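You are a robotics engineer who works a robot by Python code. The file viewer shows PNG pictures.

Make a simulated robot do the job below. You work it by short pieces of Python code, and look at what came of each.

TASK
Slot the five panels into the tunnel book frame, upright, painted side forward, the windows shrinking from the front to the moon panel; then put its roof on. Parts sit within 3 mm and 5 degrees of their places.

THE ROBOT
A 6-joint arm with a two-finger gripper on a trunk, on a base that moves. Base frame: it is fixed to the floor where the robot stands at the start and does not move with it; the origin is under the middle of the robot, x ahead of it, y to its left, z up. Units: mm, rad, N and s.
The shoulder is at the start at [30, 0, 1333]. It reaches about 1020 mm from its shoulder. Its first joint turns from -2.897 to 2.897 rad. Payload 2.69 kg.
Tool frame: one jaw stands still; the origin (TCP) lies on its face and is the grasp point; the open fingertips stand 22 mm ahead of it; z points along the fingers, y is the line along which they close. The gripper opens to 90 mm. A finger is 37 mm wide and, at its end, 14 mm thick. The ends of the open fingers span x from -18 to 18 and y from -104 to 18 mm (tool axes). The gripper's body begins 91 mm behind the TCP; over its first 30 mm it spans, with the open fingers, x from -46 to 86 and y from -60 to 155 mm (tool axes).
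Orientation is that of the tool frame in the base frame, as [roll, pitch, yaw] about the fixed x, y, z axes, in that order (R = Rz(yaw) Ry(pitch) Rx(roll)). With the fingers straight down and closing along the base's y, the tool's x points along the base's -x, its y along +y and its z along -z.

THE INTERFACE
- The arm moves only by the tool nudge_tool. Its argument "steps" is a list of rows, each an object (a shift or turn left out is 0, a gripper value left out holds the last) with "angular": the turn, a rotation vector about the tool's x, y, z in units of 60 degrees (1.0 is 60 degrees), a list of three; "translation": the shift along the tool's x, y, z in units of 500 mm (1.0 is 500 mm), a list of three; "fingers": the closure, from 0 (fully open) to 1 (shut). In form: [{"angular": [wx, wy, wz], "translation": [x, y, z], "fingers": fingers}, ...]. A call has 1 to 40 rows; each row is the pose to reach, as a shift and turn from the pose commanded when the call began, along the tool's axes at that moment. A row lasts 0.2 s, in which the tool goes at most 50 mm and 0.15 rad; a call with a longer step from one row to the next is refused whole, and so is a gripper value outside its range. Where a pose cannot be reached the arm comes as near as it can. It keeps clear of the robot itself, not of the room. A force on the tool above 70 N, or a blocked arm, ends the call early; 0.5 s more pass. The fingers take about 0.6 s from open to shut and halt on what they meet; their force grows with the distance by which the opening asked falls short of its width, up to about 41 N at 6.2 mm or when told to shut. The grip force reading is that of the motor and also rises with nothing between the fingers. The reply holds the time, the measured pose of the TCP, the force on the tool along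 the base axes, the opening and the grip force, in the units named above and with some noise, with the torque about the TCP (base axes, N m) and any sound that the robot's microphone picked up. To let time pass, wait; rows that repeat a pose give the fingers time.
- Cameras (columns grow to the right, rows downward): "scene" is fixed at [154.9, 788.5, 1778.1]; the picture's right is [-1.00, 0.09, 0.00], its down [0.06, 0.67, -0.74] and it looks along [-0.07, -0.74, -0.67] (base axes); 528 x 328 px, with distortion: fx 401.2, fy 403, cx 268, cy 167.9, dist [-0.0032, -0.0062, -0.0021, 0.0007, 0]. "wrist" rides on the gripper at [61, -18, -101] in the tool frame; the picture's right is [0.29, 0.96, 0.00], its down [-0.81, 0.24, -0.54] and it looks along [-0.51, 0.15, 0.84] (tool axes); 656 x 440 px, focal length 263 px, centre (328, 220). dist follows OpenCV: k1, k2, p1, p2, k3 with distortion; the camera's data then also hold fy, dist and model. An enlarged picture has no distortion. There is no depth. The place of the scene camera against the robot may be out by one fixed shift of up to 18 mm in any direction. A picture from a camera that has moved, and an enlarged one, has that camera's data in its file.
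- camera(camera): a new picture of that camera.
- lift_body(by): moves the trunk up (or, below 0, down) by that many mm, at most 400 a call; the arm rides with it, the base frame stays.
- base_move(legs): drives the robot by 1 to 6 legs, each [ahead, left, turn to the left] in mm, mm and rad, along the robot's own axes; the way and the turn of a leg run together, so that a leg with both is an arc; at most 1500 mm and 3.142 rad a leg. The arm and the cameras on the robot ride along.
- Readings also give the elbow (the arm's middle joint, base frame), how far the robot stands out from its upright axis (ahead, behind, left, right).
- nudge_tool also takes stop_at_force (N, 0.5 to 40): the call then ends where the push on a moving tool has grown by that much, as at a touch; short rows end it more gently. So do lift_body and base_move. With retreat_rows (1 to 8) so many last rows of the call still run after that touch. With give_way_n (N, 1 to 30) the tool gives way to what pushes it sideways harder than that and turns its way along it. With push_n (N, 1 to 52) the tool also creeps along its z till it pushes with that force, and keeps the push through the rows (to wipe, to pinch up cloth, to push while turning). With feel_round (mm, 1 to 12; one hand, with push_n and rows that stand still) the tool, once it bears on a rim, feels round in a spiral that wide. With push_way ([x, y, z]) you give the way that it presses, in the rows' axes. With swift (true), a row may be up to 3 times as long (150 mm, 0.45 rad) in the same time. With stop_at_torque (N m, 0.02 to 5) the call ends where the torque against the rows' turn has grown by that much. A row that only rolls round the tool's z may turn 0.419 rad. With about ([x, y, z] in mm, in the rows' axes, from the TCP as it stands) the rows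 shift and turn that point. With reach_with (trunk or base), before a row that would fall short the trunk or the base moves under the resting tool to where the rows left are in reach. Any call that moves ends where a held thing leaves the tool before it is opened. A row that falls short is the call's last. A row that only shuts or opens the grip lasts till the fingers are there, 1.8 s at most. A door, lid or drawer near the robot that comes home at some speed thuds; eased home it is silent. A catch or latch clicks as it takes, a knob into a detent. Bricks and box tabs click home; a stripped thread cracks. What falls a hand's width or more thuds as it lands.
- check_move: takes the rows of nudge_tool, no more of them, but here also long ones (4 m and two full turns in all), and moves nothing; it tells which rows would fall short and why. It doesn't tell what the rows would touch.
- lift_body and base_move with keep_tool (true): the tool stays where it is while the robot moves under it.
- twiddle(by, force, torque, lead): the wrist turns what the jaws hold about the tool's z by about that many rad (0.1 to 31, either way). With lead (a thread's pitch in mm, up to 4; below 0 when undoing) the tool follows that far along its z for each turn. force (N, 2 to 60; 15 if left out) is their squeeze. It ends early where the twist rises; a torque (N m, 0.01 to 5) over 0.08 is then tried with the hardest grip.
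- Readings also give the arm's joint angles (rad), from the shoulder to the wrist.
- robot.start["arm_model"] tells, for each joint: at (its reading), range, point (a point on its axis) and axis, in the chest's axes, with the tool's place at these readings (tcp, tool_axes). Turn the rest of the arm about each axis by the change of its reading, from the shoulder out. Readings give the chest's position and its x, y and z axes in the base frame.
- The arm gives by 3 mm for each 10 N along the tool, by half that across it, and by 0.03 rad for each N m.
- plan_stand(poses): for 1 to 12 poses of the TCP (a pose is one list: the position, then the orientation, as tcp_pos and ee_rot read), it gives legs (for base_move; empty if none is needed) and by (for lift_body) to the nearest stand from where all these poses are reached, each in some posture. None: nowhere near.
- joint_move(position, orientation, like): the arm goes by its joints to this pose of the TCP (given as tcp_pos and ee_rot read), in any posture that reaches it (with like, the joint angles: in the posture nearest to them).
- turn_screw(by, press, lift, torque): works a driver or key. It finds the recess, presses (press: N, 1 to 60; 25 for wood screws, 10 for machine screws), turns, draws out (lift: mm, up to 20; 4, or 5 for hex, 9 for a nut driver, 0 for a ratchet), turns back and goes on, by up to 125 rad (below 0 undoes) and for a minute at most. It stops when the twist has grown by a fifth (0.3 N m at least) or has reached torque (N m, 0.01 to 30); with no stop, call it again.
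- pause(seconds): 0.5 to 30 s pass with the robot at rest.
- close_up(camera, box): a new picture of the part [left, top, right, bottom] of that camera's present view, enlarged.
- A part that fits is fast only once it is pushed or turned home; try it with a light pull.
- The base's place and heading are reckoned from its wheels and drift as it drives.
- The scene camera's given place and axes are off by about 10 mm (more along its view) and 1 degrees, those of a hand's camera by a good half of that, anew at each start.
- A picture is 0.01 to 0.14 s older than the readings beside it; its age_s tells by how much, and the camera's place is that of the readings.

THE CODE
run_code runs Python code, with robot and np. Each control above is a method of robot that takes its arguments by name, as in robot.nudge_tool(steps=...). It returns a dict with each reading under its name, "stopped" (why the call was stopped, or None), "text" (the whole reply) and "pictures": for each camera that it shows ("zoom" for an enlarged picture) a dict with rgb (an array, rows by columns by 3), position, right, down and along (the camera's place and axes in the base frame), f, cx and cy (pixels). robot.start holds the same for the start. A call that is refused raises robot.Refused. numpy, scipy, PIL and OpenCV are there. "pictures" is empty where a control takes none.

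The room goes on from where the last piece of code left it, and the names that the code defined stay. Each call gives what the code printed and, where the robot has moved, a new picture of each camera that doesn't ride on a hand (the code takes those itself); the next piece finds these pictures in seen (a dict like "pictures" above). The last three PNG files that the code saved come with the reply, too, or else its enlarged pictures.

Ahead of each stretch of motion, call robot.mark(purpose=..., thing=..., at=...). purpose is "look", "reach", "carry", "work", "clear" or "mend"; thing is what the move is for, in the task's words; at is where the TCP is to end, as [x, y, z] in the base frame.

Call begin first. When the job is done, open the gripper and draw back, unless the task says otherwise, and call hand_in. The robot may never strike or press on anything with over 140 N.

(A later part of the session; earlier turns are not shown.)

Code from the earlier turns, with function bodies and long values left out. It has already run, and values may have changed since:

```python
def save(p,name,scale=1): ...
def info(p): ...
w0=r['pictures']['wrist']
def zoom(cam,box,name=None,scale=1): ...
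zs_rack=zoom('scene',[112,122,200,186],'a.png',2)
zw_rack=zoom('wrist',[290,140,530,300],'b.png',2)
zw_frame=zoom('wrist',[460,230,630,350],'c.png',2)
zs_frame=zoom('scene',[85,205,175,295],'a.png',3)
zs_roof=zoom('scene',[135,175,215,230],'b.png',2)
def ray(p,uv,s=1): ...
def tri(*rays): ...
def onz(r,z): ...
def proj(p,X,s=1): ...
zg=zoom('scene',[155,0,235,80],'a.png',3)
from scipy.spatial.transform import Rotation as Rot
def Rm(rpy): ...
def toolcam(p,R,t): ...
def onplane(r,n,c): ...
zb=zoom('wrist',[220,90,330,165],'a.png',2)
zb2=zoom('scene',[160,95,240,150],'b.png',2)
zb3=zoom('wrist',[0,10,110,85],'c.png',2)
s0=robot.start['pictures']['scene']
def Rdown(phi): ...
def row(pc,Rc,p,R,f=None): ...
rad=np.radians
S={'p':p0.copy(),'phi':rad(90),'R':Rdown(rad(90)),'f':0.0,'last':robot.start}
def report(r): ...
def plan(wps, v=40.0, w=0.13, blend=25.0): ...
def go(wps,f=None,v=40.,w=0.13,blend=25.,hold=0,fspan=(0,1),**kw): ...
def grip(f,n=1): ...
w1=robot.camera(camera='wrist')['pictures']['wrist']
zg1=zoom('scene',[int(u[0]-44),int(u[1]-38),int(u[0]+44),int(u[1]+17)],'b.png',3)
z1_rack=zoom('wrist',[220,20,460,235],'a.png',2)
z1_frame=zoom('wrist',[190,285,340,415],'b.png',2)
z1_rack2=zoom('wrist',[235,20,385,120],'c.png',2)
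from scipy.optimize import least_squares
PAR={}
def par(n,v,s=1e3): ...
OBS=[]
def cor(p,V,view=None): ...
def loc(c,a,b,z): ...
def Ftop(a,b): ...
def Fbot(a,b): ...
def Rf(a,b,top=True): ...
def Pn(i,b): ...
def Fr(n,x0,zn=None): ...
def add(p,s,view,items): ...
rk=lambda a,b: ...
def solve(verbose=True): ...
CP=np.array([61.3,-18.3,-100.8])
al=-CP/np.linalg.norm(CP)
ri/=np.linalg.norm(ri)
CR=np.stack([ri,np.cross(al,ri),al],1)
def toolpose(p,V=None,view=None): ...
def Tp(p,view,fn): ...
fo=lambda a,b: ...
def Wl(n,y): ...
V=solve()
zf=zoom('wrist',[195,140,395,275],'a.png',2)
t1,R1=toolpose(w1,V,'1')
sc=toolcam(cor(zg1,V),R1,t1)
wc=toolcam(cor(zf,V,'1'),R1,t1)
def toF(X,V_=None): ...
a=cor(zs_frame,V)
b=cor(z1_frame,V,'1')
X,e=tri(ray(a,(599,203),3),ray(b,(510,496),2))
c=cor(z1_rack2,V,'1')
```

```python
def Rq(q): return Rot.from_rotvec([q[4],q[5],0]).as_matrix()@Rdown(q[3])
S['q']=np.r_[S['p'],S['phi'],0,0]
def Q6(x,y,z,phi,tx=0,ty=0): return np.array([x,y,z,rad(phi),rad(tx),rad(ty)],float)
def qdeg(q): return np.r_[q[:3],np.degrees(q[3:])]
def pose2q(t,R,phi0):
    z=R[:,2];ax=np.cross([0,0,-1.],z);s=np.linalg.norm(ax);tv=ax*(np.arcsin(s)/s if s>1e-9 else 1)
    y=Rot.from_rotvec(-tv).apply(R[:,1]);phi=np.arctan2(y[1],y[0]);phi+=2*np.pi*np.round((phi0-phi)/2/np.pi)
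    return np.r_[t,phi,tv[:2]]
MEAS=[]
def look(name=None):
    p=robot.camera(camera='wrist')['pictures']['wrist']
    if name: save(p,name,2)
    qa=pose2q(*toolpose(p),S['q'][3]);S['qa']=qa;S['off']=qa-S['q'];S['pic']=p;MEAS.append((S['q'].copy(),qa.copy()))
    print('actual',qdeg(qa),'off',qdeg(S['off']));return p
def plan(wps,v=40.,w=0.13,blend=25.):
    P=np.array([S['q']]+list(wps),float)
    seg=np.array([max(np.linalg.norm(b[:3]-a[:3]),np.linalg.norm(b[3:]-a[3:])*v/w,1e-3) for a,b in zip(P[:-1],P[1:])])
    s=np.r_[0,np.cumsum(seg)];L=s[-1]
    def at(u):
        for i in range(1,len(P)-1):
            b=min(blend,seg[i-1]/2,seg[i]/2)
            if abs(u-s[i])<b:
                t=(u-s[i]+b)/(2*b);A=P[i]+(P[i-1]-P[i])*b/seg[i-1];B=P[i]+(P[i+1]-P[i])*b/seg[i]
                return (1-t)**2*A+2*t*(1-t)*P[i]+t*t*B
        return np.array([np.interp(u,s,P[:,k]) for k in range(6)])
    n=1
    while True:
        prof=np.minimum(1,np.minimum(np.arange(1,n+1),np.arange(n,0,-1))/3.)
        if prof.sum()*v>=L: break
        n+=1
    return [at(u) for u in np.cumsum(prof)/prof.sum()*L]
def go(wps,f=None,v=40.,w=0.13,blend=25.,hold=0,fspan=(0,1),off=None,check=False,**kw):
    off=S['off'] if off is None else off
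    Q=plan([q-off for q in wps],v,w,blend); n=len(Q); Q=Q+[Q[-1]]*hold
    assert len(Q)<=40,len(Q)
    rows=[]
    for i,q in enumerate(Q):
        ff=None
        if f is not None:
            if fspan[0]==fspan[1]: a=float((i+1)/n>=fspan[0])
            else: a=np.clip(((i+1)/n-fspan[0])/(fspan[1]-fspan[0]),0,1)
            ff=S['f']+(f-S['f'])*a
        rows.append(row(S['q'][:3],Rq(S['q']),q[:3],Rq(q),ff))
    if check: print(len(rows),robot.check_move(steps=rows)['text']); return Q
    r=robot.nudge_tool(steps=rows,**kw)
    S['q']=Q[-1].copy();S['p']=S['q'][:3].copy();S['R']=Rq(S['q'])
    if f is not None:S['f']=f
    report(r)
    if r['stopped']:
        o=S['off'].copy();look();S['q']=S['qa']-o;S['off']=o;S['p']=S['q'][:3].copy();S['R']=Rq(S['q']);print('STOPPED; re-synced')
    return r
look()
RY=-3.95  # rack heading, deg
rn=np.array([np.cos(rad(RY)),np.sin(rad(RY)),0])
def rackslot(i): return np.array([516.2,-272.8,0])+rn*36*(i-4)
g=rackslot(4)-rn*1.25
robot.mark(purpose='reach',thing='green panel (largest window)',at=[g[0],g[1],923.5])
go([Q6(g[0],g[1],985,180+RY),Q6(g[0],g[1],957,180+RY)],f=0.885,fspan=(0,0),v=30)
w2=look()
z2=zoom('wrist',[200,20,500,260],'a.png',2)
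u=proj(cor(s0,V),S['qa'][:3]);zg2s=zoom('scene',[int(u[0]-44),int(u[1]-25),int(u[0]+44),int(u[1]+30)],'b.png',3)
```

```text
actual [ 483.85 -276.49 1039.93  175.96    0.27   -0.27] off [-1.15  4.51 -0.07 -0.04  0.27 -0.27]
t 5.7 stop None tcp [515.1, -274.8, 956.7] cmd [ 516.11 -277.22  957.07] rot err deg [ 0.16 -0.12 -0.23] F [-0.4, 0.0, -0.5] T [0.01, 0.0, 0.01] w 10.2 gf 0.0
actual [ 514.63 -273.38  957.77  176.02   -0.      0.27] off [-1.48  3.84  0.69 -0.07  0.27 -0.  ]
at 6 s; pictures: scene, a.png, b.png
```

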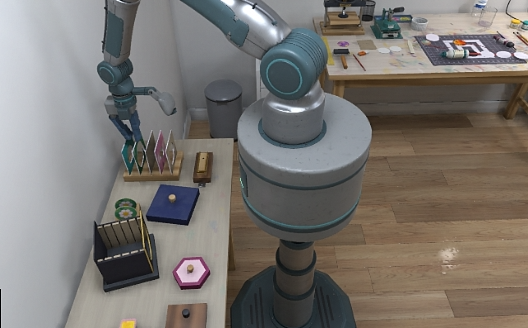

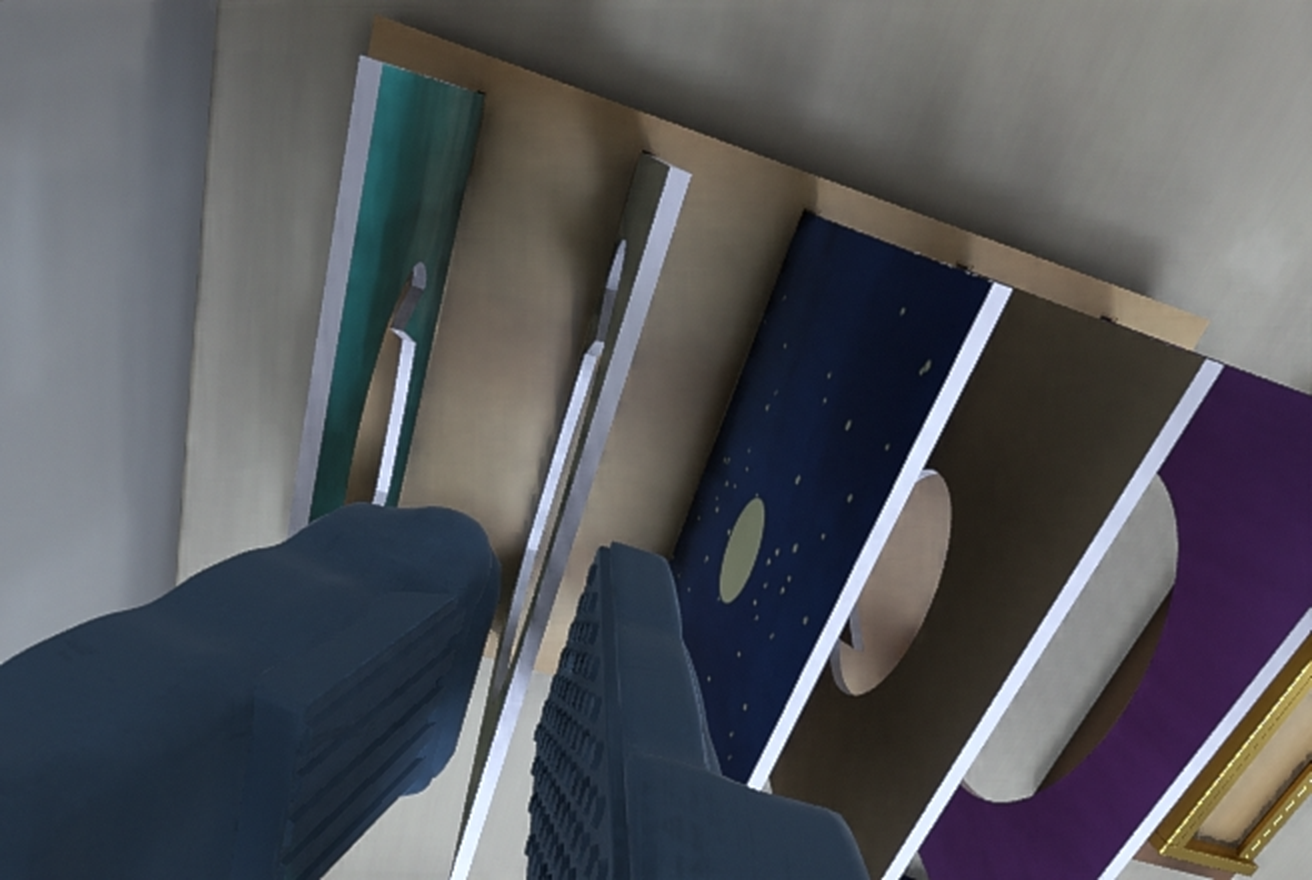

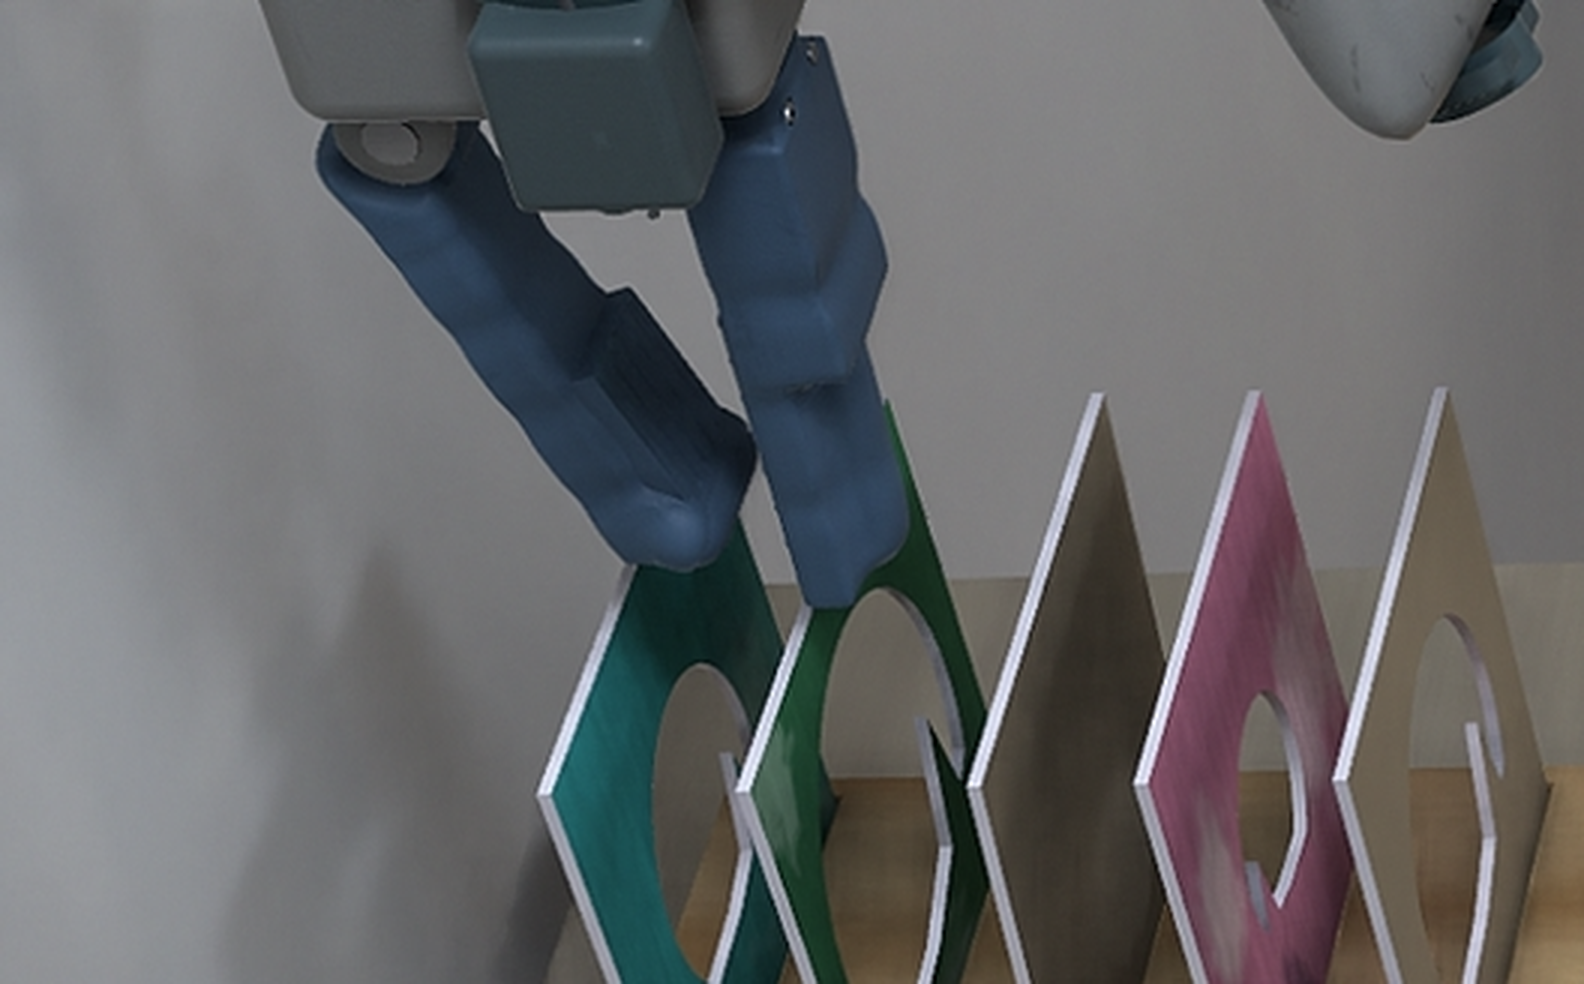

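```python
it=[(Pn(5,-1),(371,59)),(Pn(4,-1),(681,171)),(Pn(3,-1),(1003,285)),(Pn(2,-1),(1216,362)),(rk(-1,-1),(1209,319))]
print(proj(cor(z2,V,'x'),np.array([f(V) for f,_ in it]),2))
add(z2,2,'2',it+[(rk(1,-1),(376,17))]);add(z1_rack2,2,'1',[(rk(1,-1),(195,68)),(Pn(5,-1),(116,151)),(Pn(4,-1),(578,315)),(Pn(3,-1),(1080,492))])
add(zg2s,3,None,[(Tp(w2,'2',fo(-1,0)),(806,608)),(Tp(w2,'2',fo(-1,1)),(854,607)),(Pn(5,1),(545,795)),(Pn(4,1),(744,792)),(Pn(3,1),(975,788)),(Pn(2,1),(1142,784)),(Pn(1,1),(1341,780)),(Pn(3,-1),(1098,394)),(Pn(2,-1),(1255,391)),(Pn(1,-1),(1441,388))])
V=solve()
c=cor(zs_rack,V)
for i,nm,top,bot in [(5,'teal',(256,237),(266,420)),(4,'green',(362,194),(376,461)),(2,'pink',(582,253),(581,390)),(1,'purple',(686,208),(698,433))]:
    n=rn; d=(rackslot(i)@n+V[f'P{i}'][:2]@n[:2])/2
    print(nm,'window extent px',np.hypot(top[0]-bot[0],top[1]-bot[1]))
c=cor(z2,V,'2');d=(rackslot(3)@rn+V['P3'][:2]@rn[:2])/2+1.25
print('moon',onplane(ray(c,(742,550),2),rn,d))
print([onz(ray(c,uv,2),825) for uv in [(651,154),(812,211),(965,266),(1109,319)]])
```

```text
[[ 365.8    70.8 ]
 [ 671.37  179.73]
 [ 989.41  294.54]
 [1200.6   368.68]
 [1200.45  325.66]]
[-1.2  0.2 -0.4  0.8  0.2 -1.4 -0.5 -1.3  0.6 -0.9 -0.1  1.7]
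[ 0.4 -1.1 -0.6 -0.6  0.5 -0.   0.8 -0.2  0.1  1.2  0.1 -0.7 -0.5 -0.5]
[-0.3 -0.1  0.7 -0.9 -1.3  0.3  0.2 -0.  -0.1  0.8  0.6  0.1]
[ 0.3  0.6  1.1  0.3  0.9 -0.2 -0.4  1.2 -0.8 -0.2 -0.5  0.   2.7 -0.4]
[ 0.6  1.  -1.9  2.1 -1.   1.   1.5 -0.4 -0.6 -0.9 -0.6  1.2 -0.3  1.5  0.5 -0.8 -0.3 -0.6]
[-1.3 -0.6 -0.6  1.4 -1.   0.1 -0.8  2.2 -0.3 -0.3  0.   1.  -0.3 -0.  -0.2  1.4  0.7 -0.2 -0.2  1.4 -0.3  0.7 -0.9 -0.4]
[ 0.2 -0.3  0.6  0.1  1.1 -0.1  0.5  0.   0.6 -0.7  0.5  0.3 -0.8 -0.5  0.4 -0.7]
[-0.7 -0.7 -0.2 -0.1]
[ 0.7 -0.2  0.3  0.1]
[ 0.  -2.7 -0.3  2. ]
[ 0.  -0.   0.1 -0.2]
[ 0.2 -0.4 -0.2  0.4]
[ 0.6  0.1 -1.  -0.2]
[ 1.   0.4  0.1 -0.2 -0.4  0.7 -0.6 -0.3  0.1  1.  -1.2 -1.8]
[ 0.7  0.9 -0.6 -0.1 -0.3  0.1 -0.  -0. ]
[ 0.1  0.2 -0.3  0.2  0.1 -0.6  0.1 -1.  -0.3 -1.3  0.4 -0.4  0.7  0.4 -0.1 -0.2  0.4 -0.1  0.6 -0. ]
wt [1.2152, 0.9701, 3.4732] [0.2672, 0.6363, 1.0295]
wr [0.0005, -0.001, -0.0066] [0.0013, 0.0018, 0.0028]
st [-5.6428, 9.7957, -11.8742] [3.7417, 2.415, 5.3699]
sr [-0.0142, -0.0093, 0.0032] [0.0015, 0.0026, 0.0022]
wf [0.0003] [0.0018]
sf [-0.0012] [0.0035]
F [503.74, 123.4896, 0.2115] [1.392, 1.222, 0.0034]
Fz [938.1191, 933.0, 821.0743] [1.175, 1000.0, 1.2927]
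Fd [62.341, 64.2613] [0.2144, 0.2164]
Ft [2.9145] [0.3102]
pitch [21.4] [1000.0]
roof [397.2028, -81.2032, -0.2324, 826.9683] [0.7842, 0.7411, 0.0035, 1.2301]
roofd [65.8913, 67.8728] [0.2141, 0.2441]
ztab [800.7065] [1.2805]
pz [927.7747] [1.1034]
pw [57.7425] [0.1856]
rackz [825.6914] [1.2649]
P1 [411.0928, -265.7524, -0.0681] [0.3845, 0.4367, 0.004]
P2 [446.9441, -268.39, -0.0698] [0.3866, 0.4384, 0.0041]
P3 [477.1886, -270.4931, -0.0699] [0.3893, 0.45, 0.0037]
P4 [518.7127, -273.3817, -0.0704] [0.4377, 0.5118, 0.004]
P5 [554.5488, -275.9568, -0.0708] [0.492, 0.5835, 0.0042]
vt0 [-0.037, 0.0505, -0.3212] [0.4627, 0.4724, 0.4387]
vr0 [-0.0003, -0.0001, 0.0] [0.0009, 0.0009, 0.0008]
vt1 [-0.1899, -0.5465, 0.5029] [0.3573, 0.4009, 0.3648]
vr1 [-0.0002, 0.0008, 0.0006] [0.0008, 0.0009, 0.0008]
rk-11 [390.7743, -200.8066] [0.6073, 0.658]
rk-1-1 [381.9009, -328.0061] [0.5226, 0.5462]
fin [15.9672, 8.7724, 21.4243] [0.2224, 0.1841, 0.9868]
wall [625.4529, 0.055] [1.7267, 0.0032]
wl1 [-774.7302] [1.8867]
wl2 [-493.6144] [1.5836]
wl3 [-1617.6957] [3.5783]
wl4 [-1337.2478] [2.8973]
wl5 [-1651.8089] [4.8807]
wl6 [-1434.4442] [4.187]
rk1-1 [568.9806, -341.0891] [0.5799, 0.6769]
vt2 [0.2211, 0.4544, -0.1466] [0.3855, 0.4356, 0.3988]
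vr2 [0.0, -0.0005, -0.0005] [0.0009, 0.001, 0.0009]
teal window extent px 183.273020382161
green window extent px 267.36678926149375
pink window extent px 137.00364958642524
purple window extent px 225.31977276750482
moon [ 479.94 -271.11  877.28]
[array([ 511.18, -330.86,  825.  ]), array([ 475.32, -328.48,  825.  ]), array([ 439.27, -325.95,  825.  ]), array([ 403.34, -323.2 ,  825.  ])]
at 6 s; pictures: none, as the robot has not moved
```

```python
RY=-4.0
rn=np.array([np.cos(rad(RY)),np.sin(rad(RY)),0])
def rackslot(i): return np.array([515.4,-273.1,0])+rn*36*(i-4)
g=rackslot(4)-rn*1.25
go([Q6(g[0],g[1]-0.4,923.7,180+RY)],v=12)
grip(1.0)
w3=look()
z3=zoom('wrist',[200,20,560,400],'a.png',2)
def sz(X,name=None,hw=44,scale=3):
    u=proj(cor(s0,V),X);hh=hw*328/528
    return zoom('scene',[int(u[0]-hw),int(u[1]-hh),int(u[0]+hw),int(u[1]+hh)],name,scale)
z3s=sz(S['qa'][:3]-[0,0,35],'b.png',55)
```

```text
t 7.0 stop None tcp [514.7, -276.4, 923.9] cmd [ 515.63 -277.25  923.01] rot err deg [ 0.16  0.15 -0.21] F [-0.1, -0.4, -0.9] T [0.01, -0.06, -0.01] w 10.2 gf 0.1
t 7.8 stop None tcp [514.2, -276.1, 923.9] cmd [ 515.63 -277.25  923.01] rot err deg [ 0.1   0.1  -0.04] F [-1.4, 0.3, -0.4] T [0.0, 0.09, 0.04] w 2.3 gf 37.1
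    ['mean force: [-0.15, 0.14, 0.04]']
actual [ 514.   -274.37  925.55  176.09   -0.04    0.01] off [-1.63  2.88  2.55  0.02  0.22  0.01]
at 8 s; pictures: scene, a.png, b.png
```

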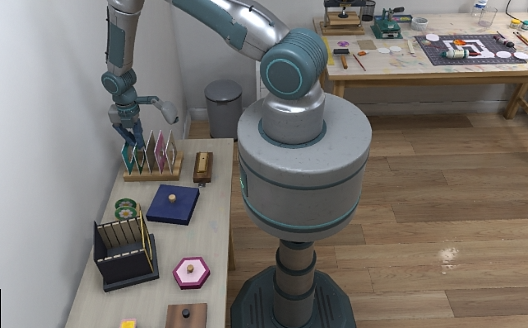

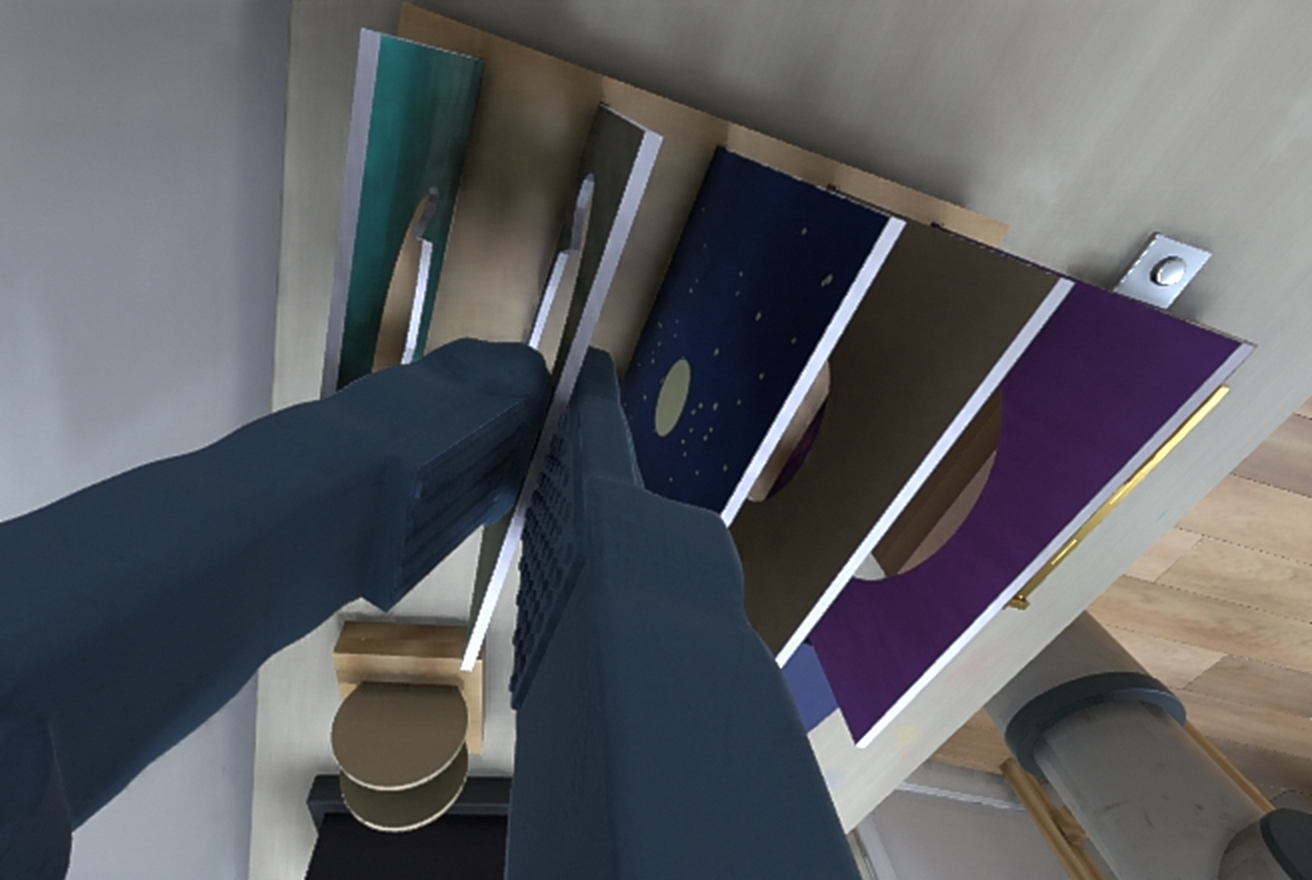

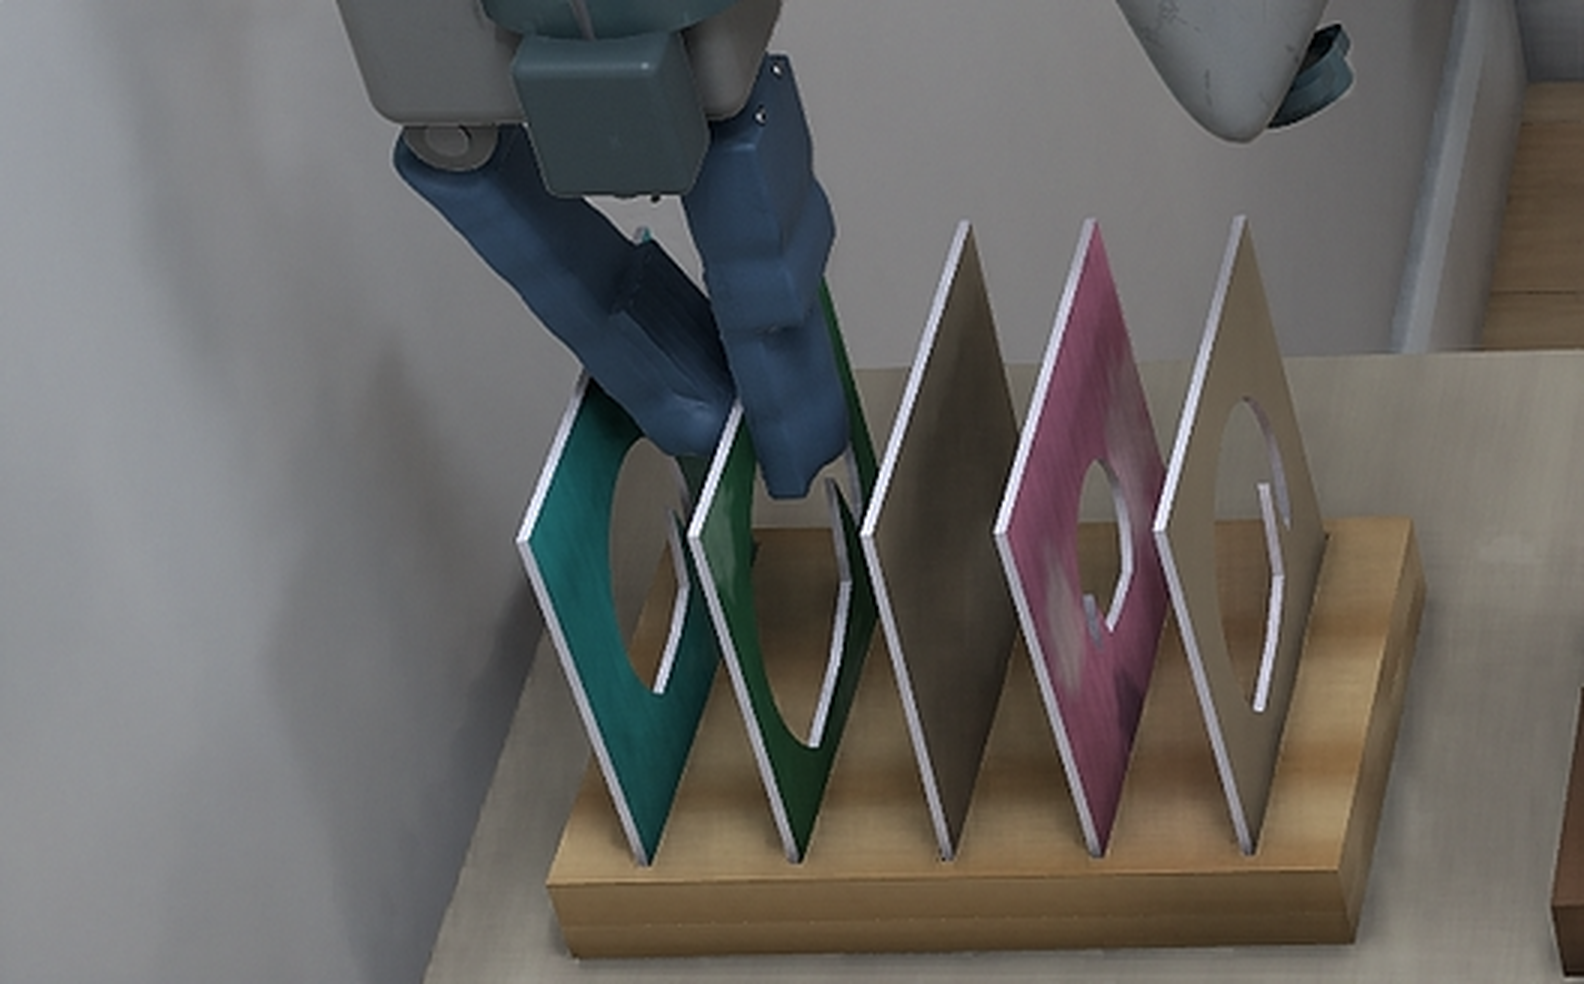

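```python
for n in PAR:
    if n.startswith('vt'): PAR[n][2]=np.array([0.9])
    if n.startswith('vr'): PAR[n][2]=np.array([0.0012])
def add(p,s,view,items):
    if view is not None and 'vt'+view not in PAR: par('vt'+view,[0,0,0],0.9);par('vr'+view,[0,0,0],0.0012)
    OBS.append((p,s,view,items))
par('ph',116,3)
def held(k,b,bottom=0,face=0):
    # corner of the held panel in the tool frame; b=+1 on the camera's side; face=+1 is the fixed finger's side
    if 'G'+k not in PAR: par('G'+k,[0,-1.25,-3,0,0,0],[3,0.5,3,0.01,0.02,0.005])
    def f(V):
        G=V['G'+k];return G[:3]+Rot.from_rotvec(G[3:]).apply([b*V['pw'][0],face*1.25,bottom*V['ph'][0]])
    return f
add(z3,2,'3',[(Pn(5,-1),(371,31)),(Pn(3,-1),(899,219)),(Pn(2,-1),(1068,280)),(Pn(1,-1),(1250,344)),(Pn(1,1),(860,745)),(rk(1,-1),(403,3)),(rk(-1,-1),(1009,225)),(Tp(w3,'3',held('g',1)),(654,134)),(Tp(w3,'3',held('g',-1)),(466,669))])
add(z3s,3,None,[(Tp(w3,'3',fo(-1,0)),(770,498)),(Tp(w3,'3',fo(-1,1)),(807,497)),(Tp(w3,'3',held('g',-1)),(694,538)),(rk(1,1),(548,884)),(rk(-1,1),(1338,869)),(rk(-1,-1),(1411,518))])
def show(V,names):
    for n in names: print(n,np.round(V[n],4).tolist())
V=solve(False);show(V,['wt','wr','F','Fz','Fd','pw','pz','Gg','vt1','vt2','vt3'])
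def refit(p,view):
    qa=pose2q(*toolpose(p,V,view),S['q'][3]);S['qa']=qa;S['off']=qa-S['q'];print('fitted',qdeg(qa),'off',qdeg(S['off']))
refit(w3,'3')
def slotq(a,z,b=0):
    X=loc(V['F'],a-1.25,b,z);return Q6(*X,180+np.degrees(V['F'][2]))
q=S['qa'].copy();up=lambda q,dz:q+np.array([0,0,dz,0,0,0])
tq=slotq(-44,1058)
robot.mark(purpose='carry',thing='green panel into the front slot',at=list(slotq(-44,961)[:3]))
mid=up(tq,25)
go([up(q,150),mid,tq],v=36,blend=40)
w4=look('a.png')
z4=zoom('wrist',[255,20,405,120],'b.png',2)
z4s=sz(loc(V['F'],-20,0,935),'c.png',55)
```

```text
wt [1.1814, 0.923, 3.9104]
wr [0.0003, -0.0007, -0.0071]
F [503.3341, 122.7944, 0.2122]
Fz [938.4618, 933.0, 821.6183]
Fd [62.2433, 64.1663]
pw [57.6639]
pz [928.0946]
Gg [-1.1693, -1.6702, -3.5102, -0.0, -0.0017, 0.0026]
vt1 [-0.2224, -0.7286, 0.684]
vt2 [0.0792, 0.3382, 0.1563]
vt3 [-0.0703, 0.3383, -0.4859]
fitted [ 513.94 -274.04  925.07  176.09   -0.05    0.01] off [-1.69  3.22  2.06  0.01  0.22  0.01]
t 12.6 stop None tcp [461.1, 111.8, 1056.5] cmd [ 460.79  110.04 1055.94] rot err deg [-0.07 -0.02 -0.24] F [-0.5, 0.2, -0.3] T [-0.02, 0.03, -0.01] w 2.3 gf 37.5
actual [ 461.57  113.16 1057.28  191.95   -0.41   -0.04] off [ 0.78  3.11  1.34 -0.2  -0.19 -0.03]
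at 13 s; pictures: scene, a.png, b.png, c.png
```

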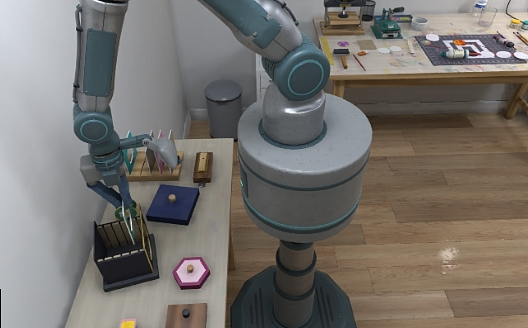

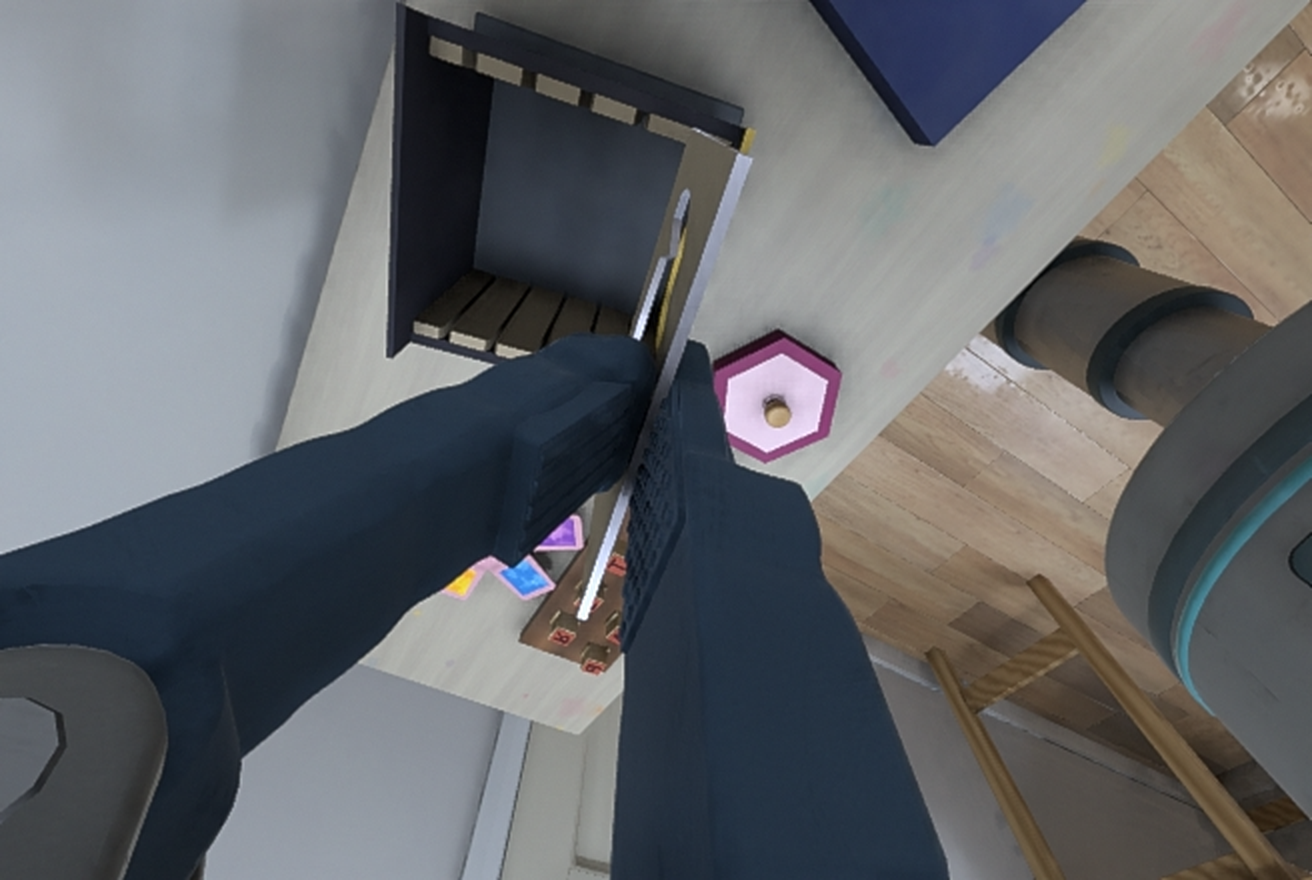

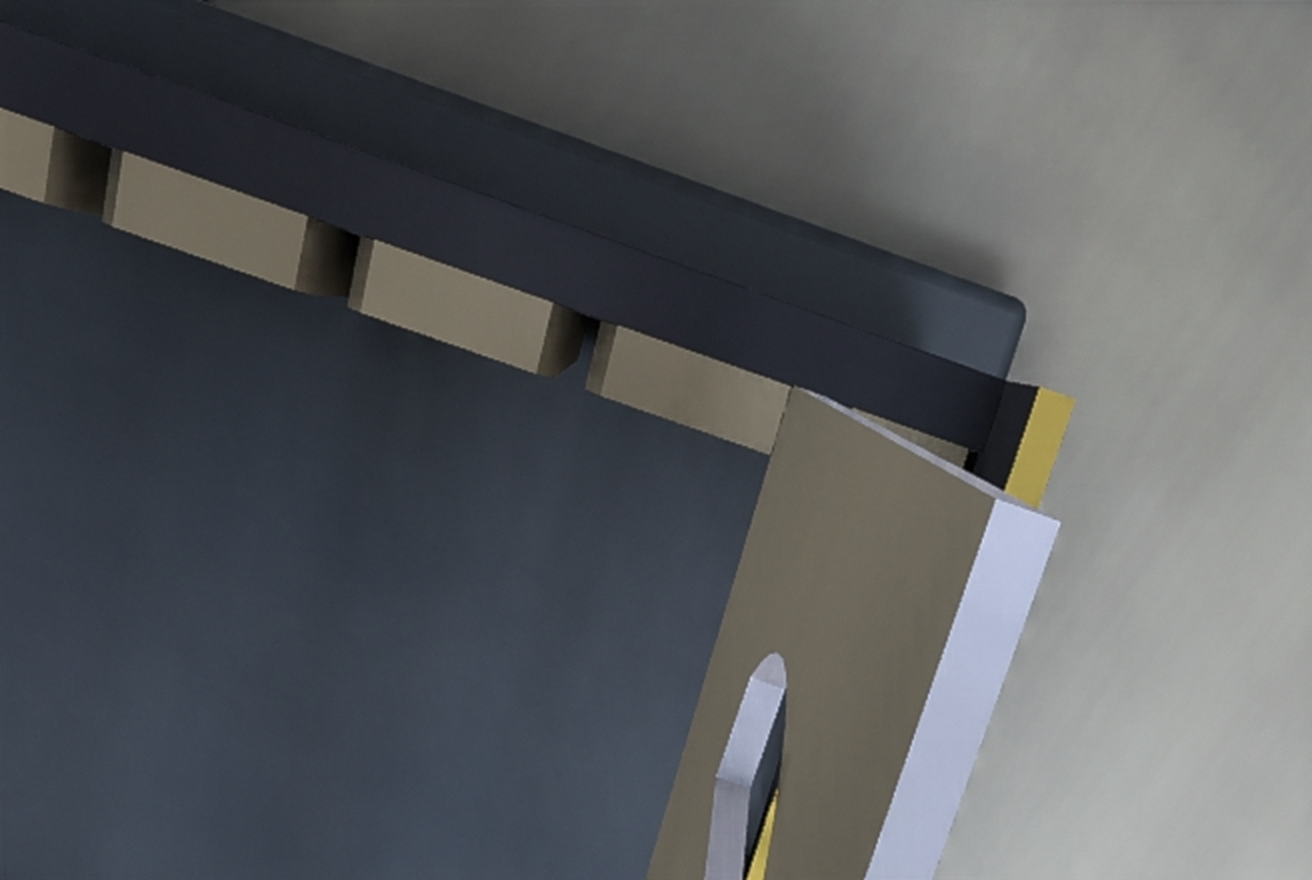

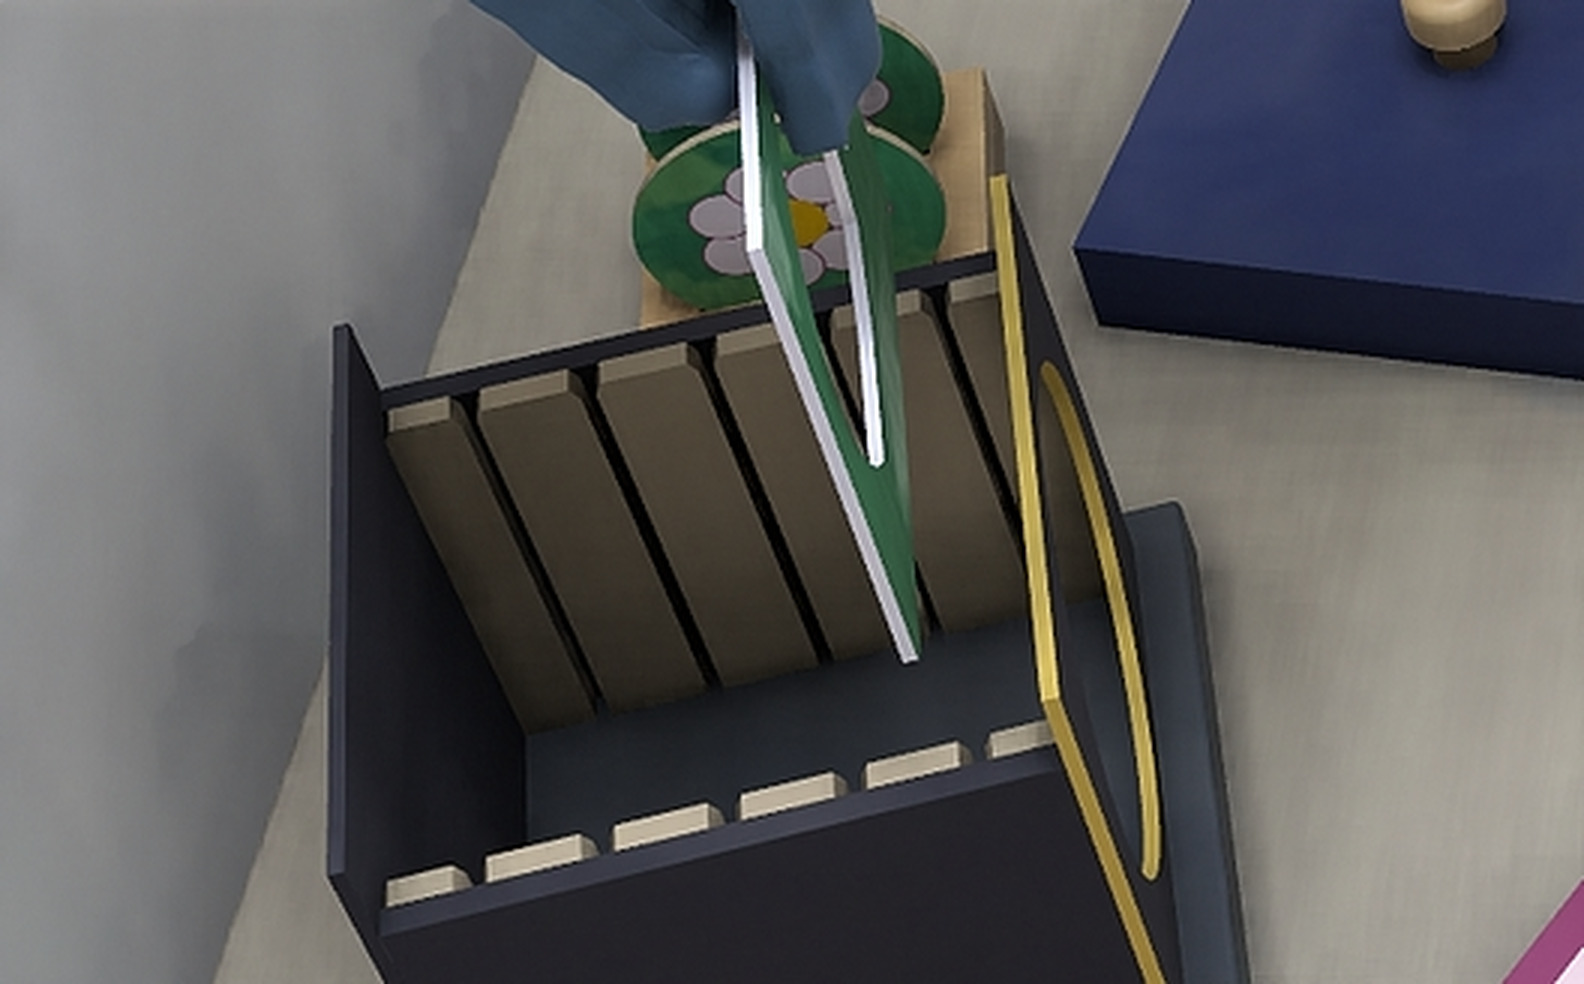

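```python
def saveg(p,name,scale=2,g=0.6):
    q=dict(p);q['rgb']=(255*(p['rgb']/255.)**g).astype(np.uint8);save(q,name,scale)
z4b=zoom('wrist',[180,0,330,100]);saveg(z4b,'a.png')
z4c=zoom('wrist',[180,110,330,210]);saveg(z4c,'b.png')
z4d=zoom('wrist',[230,230,380,330],'c.png',2)
```

```text
at 13 s; pictures: a.png, b.png, c.png
```

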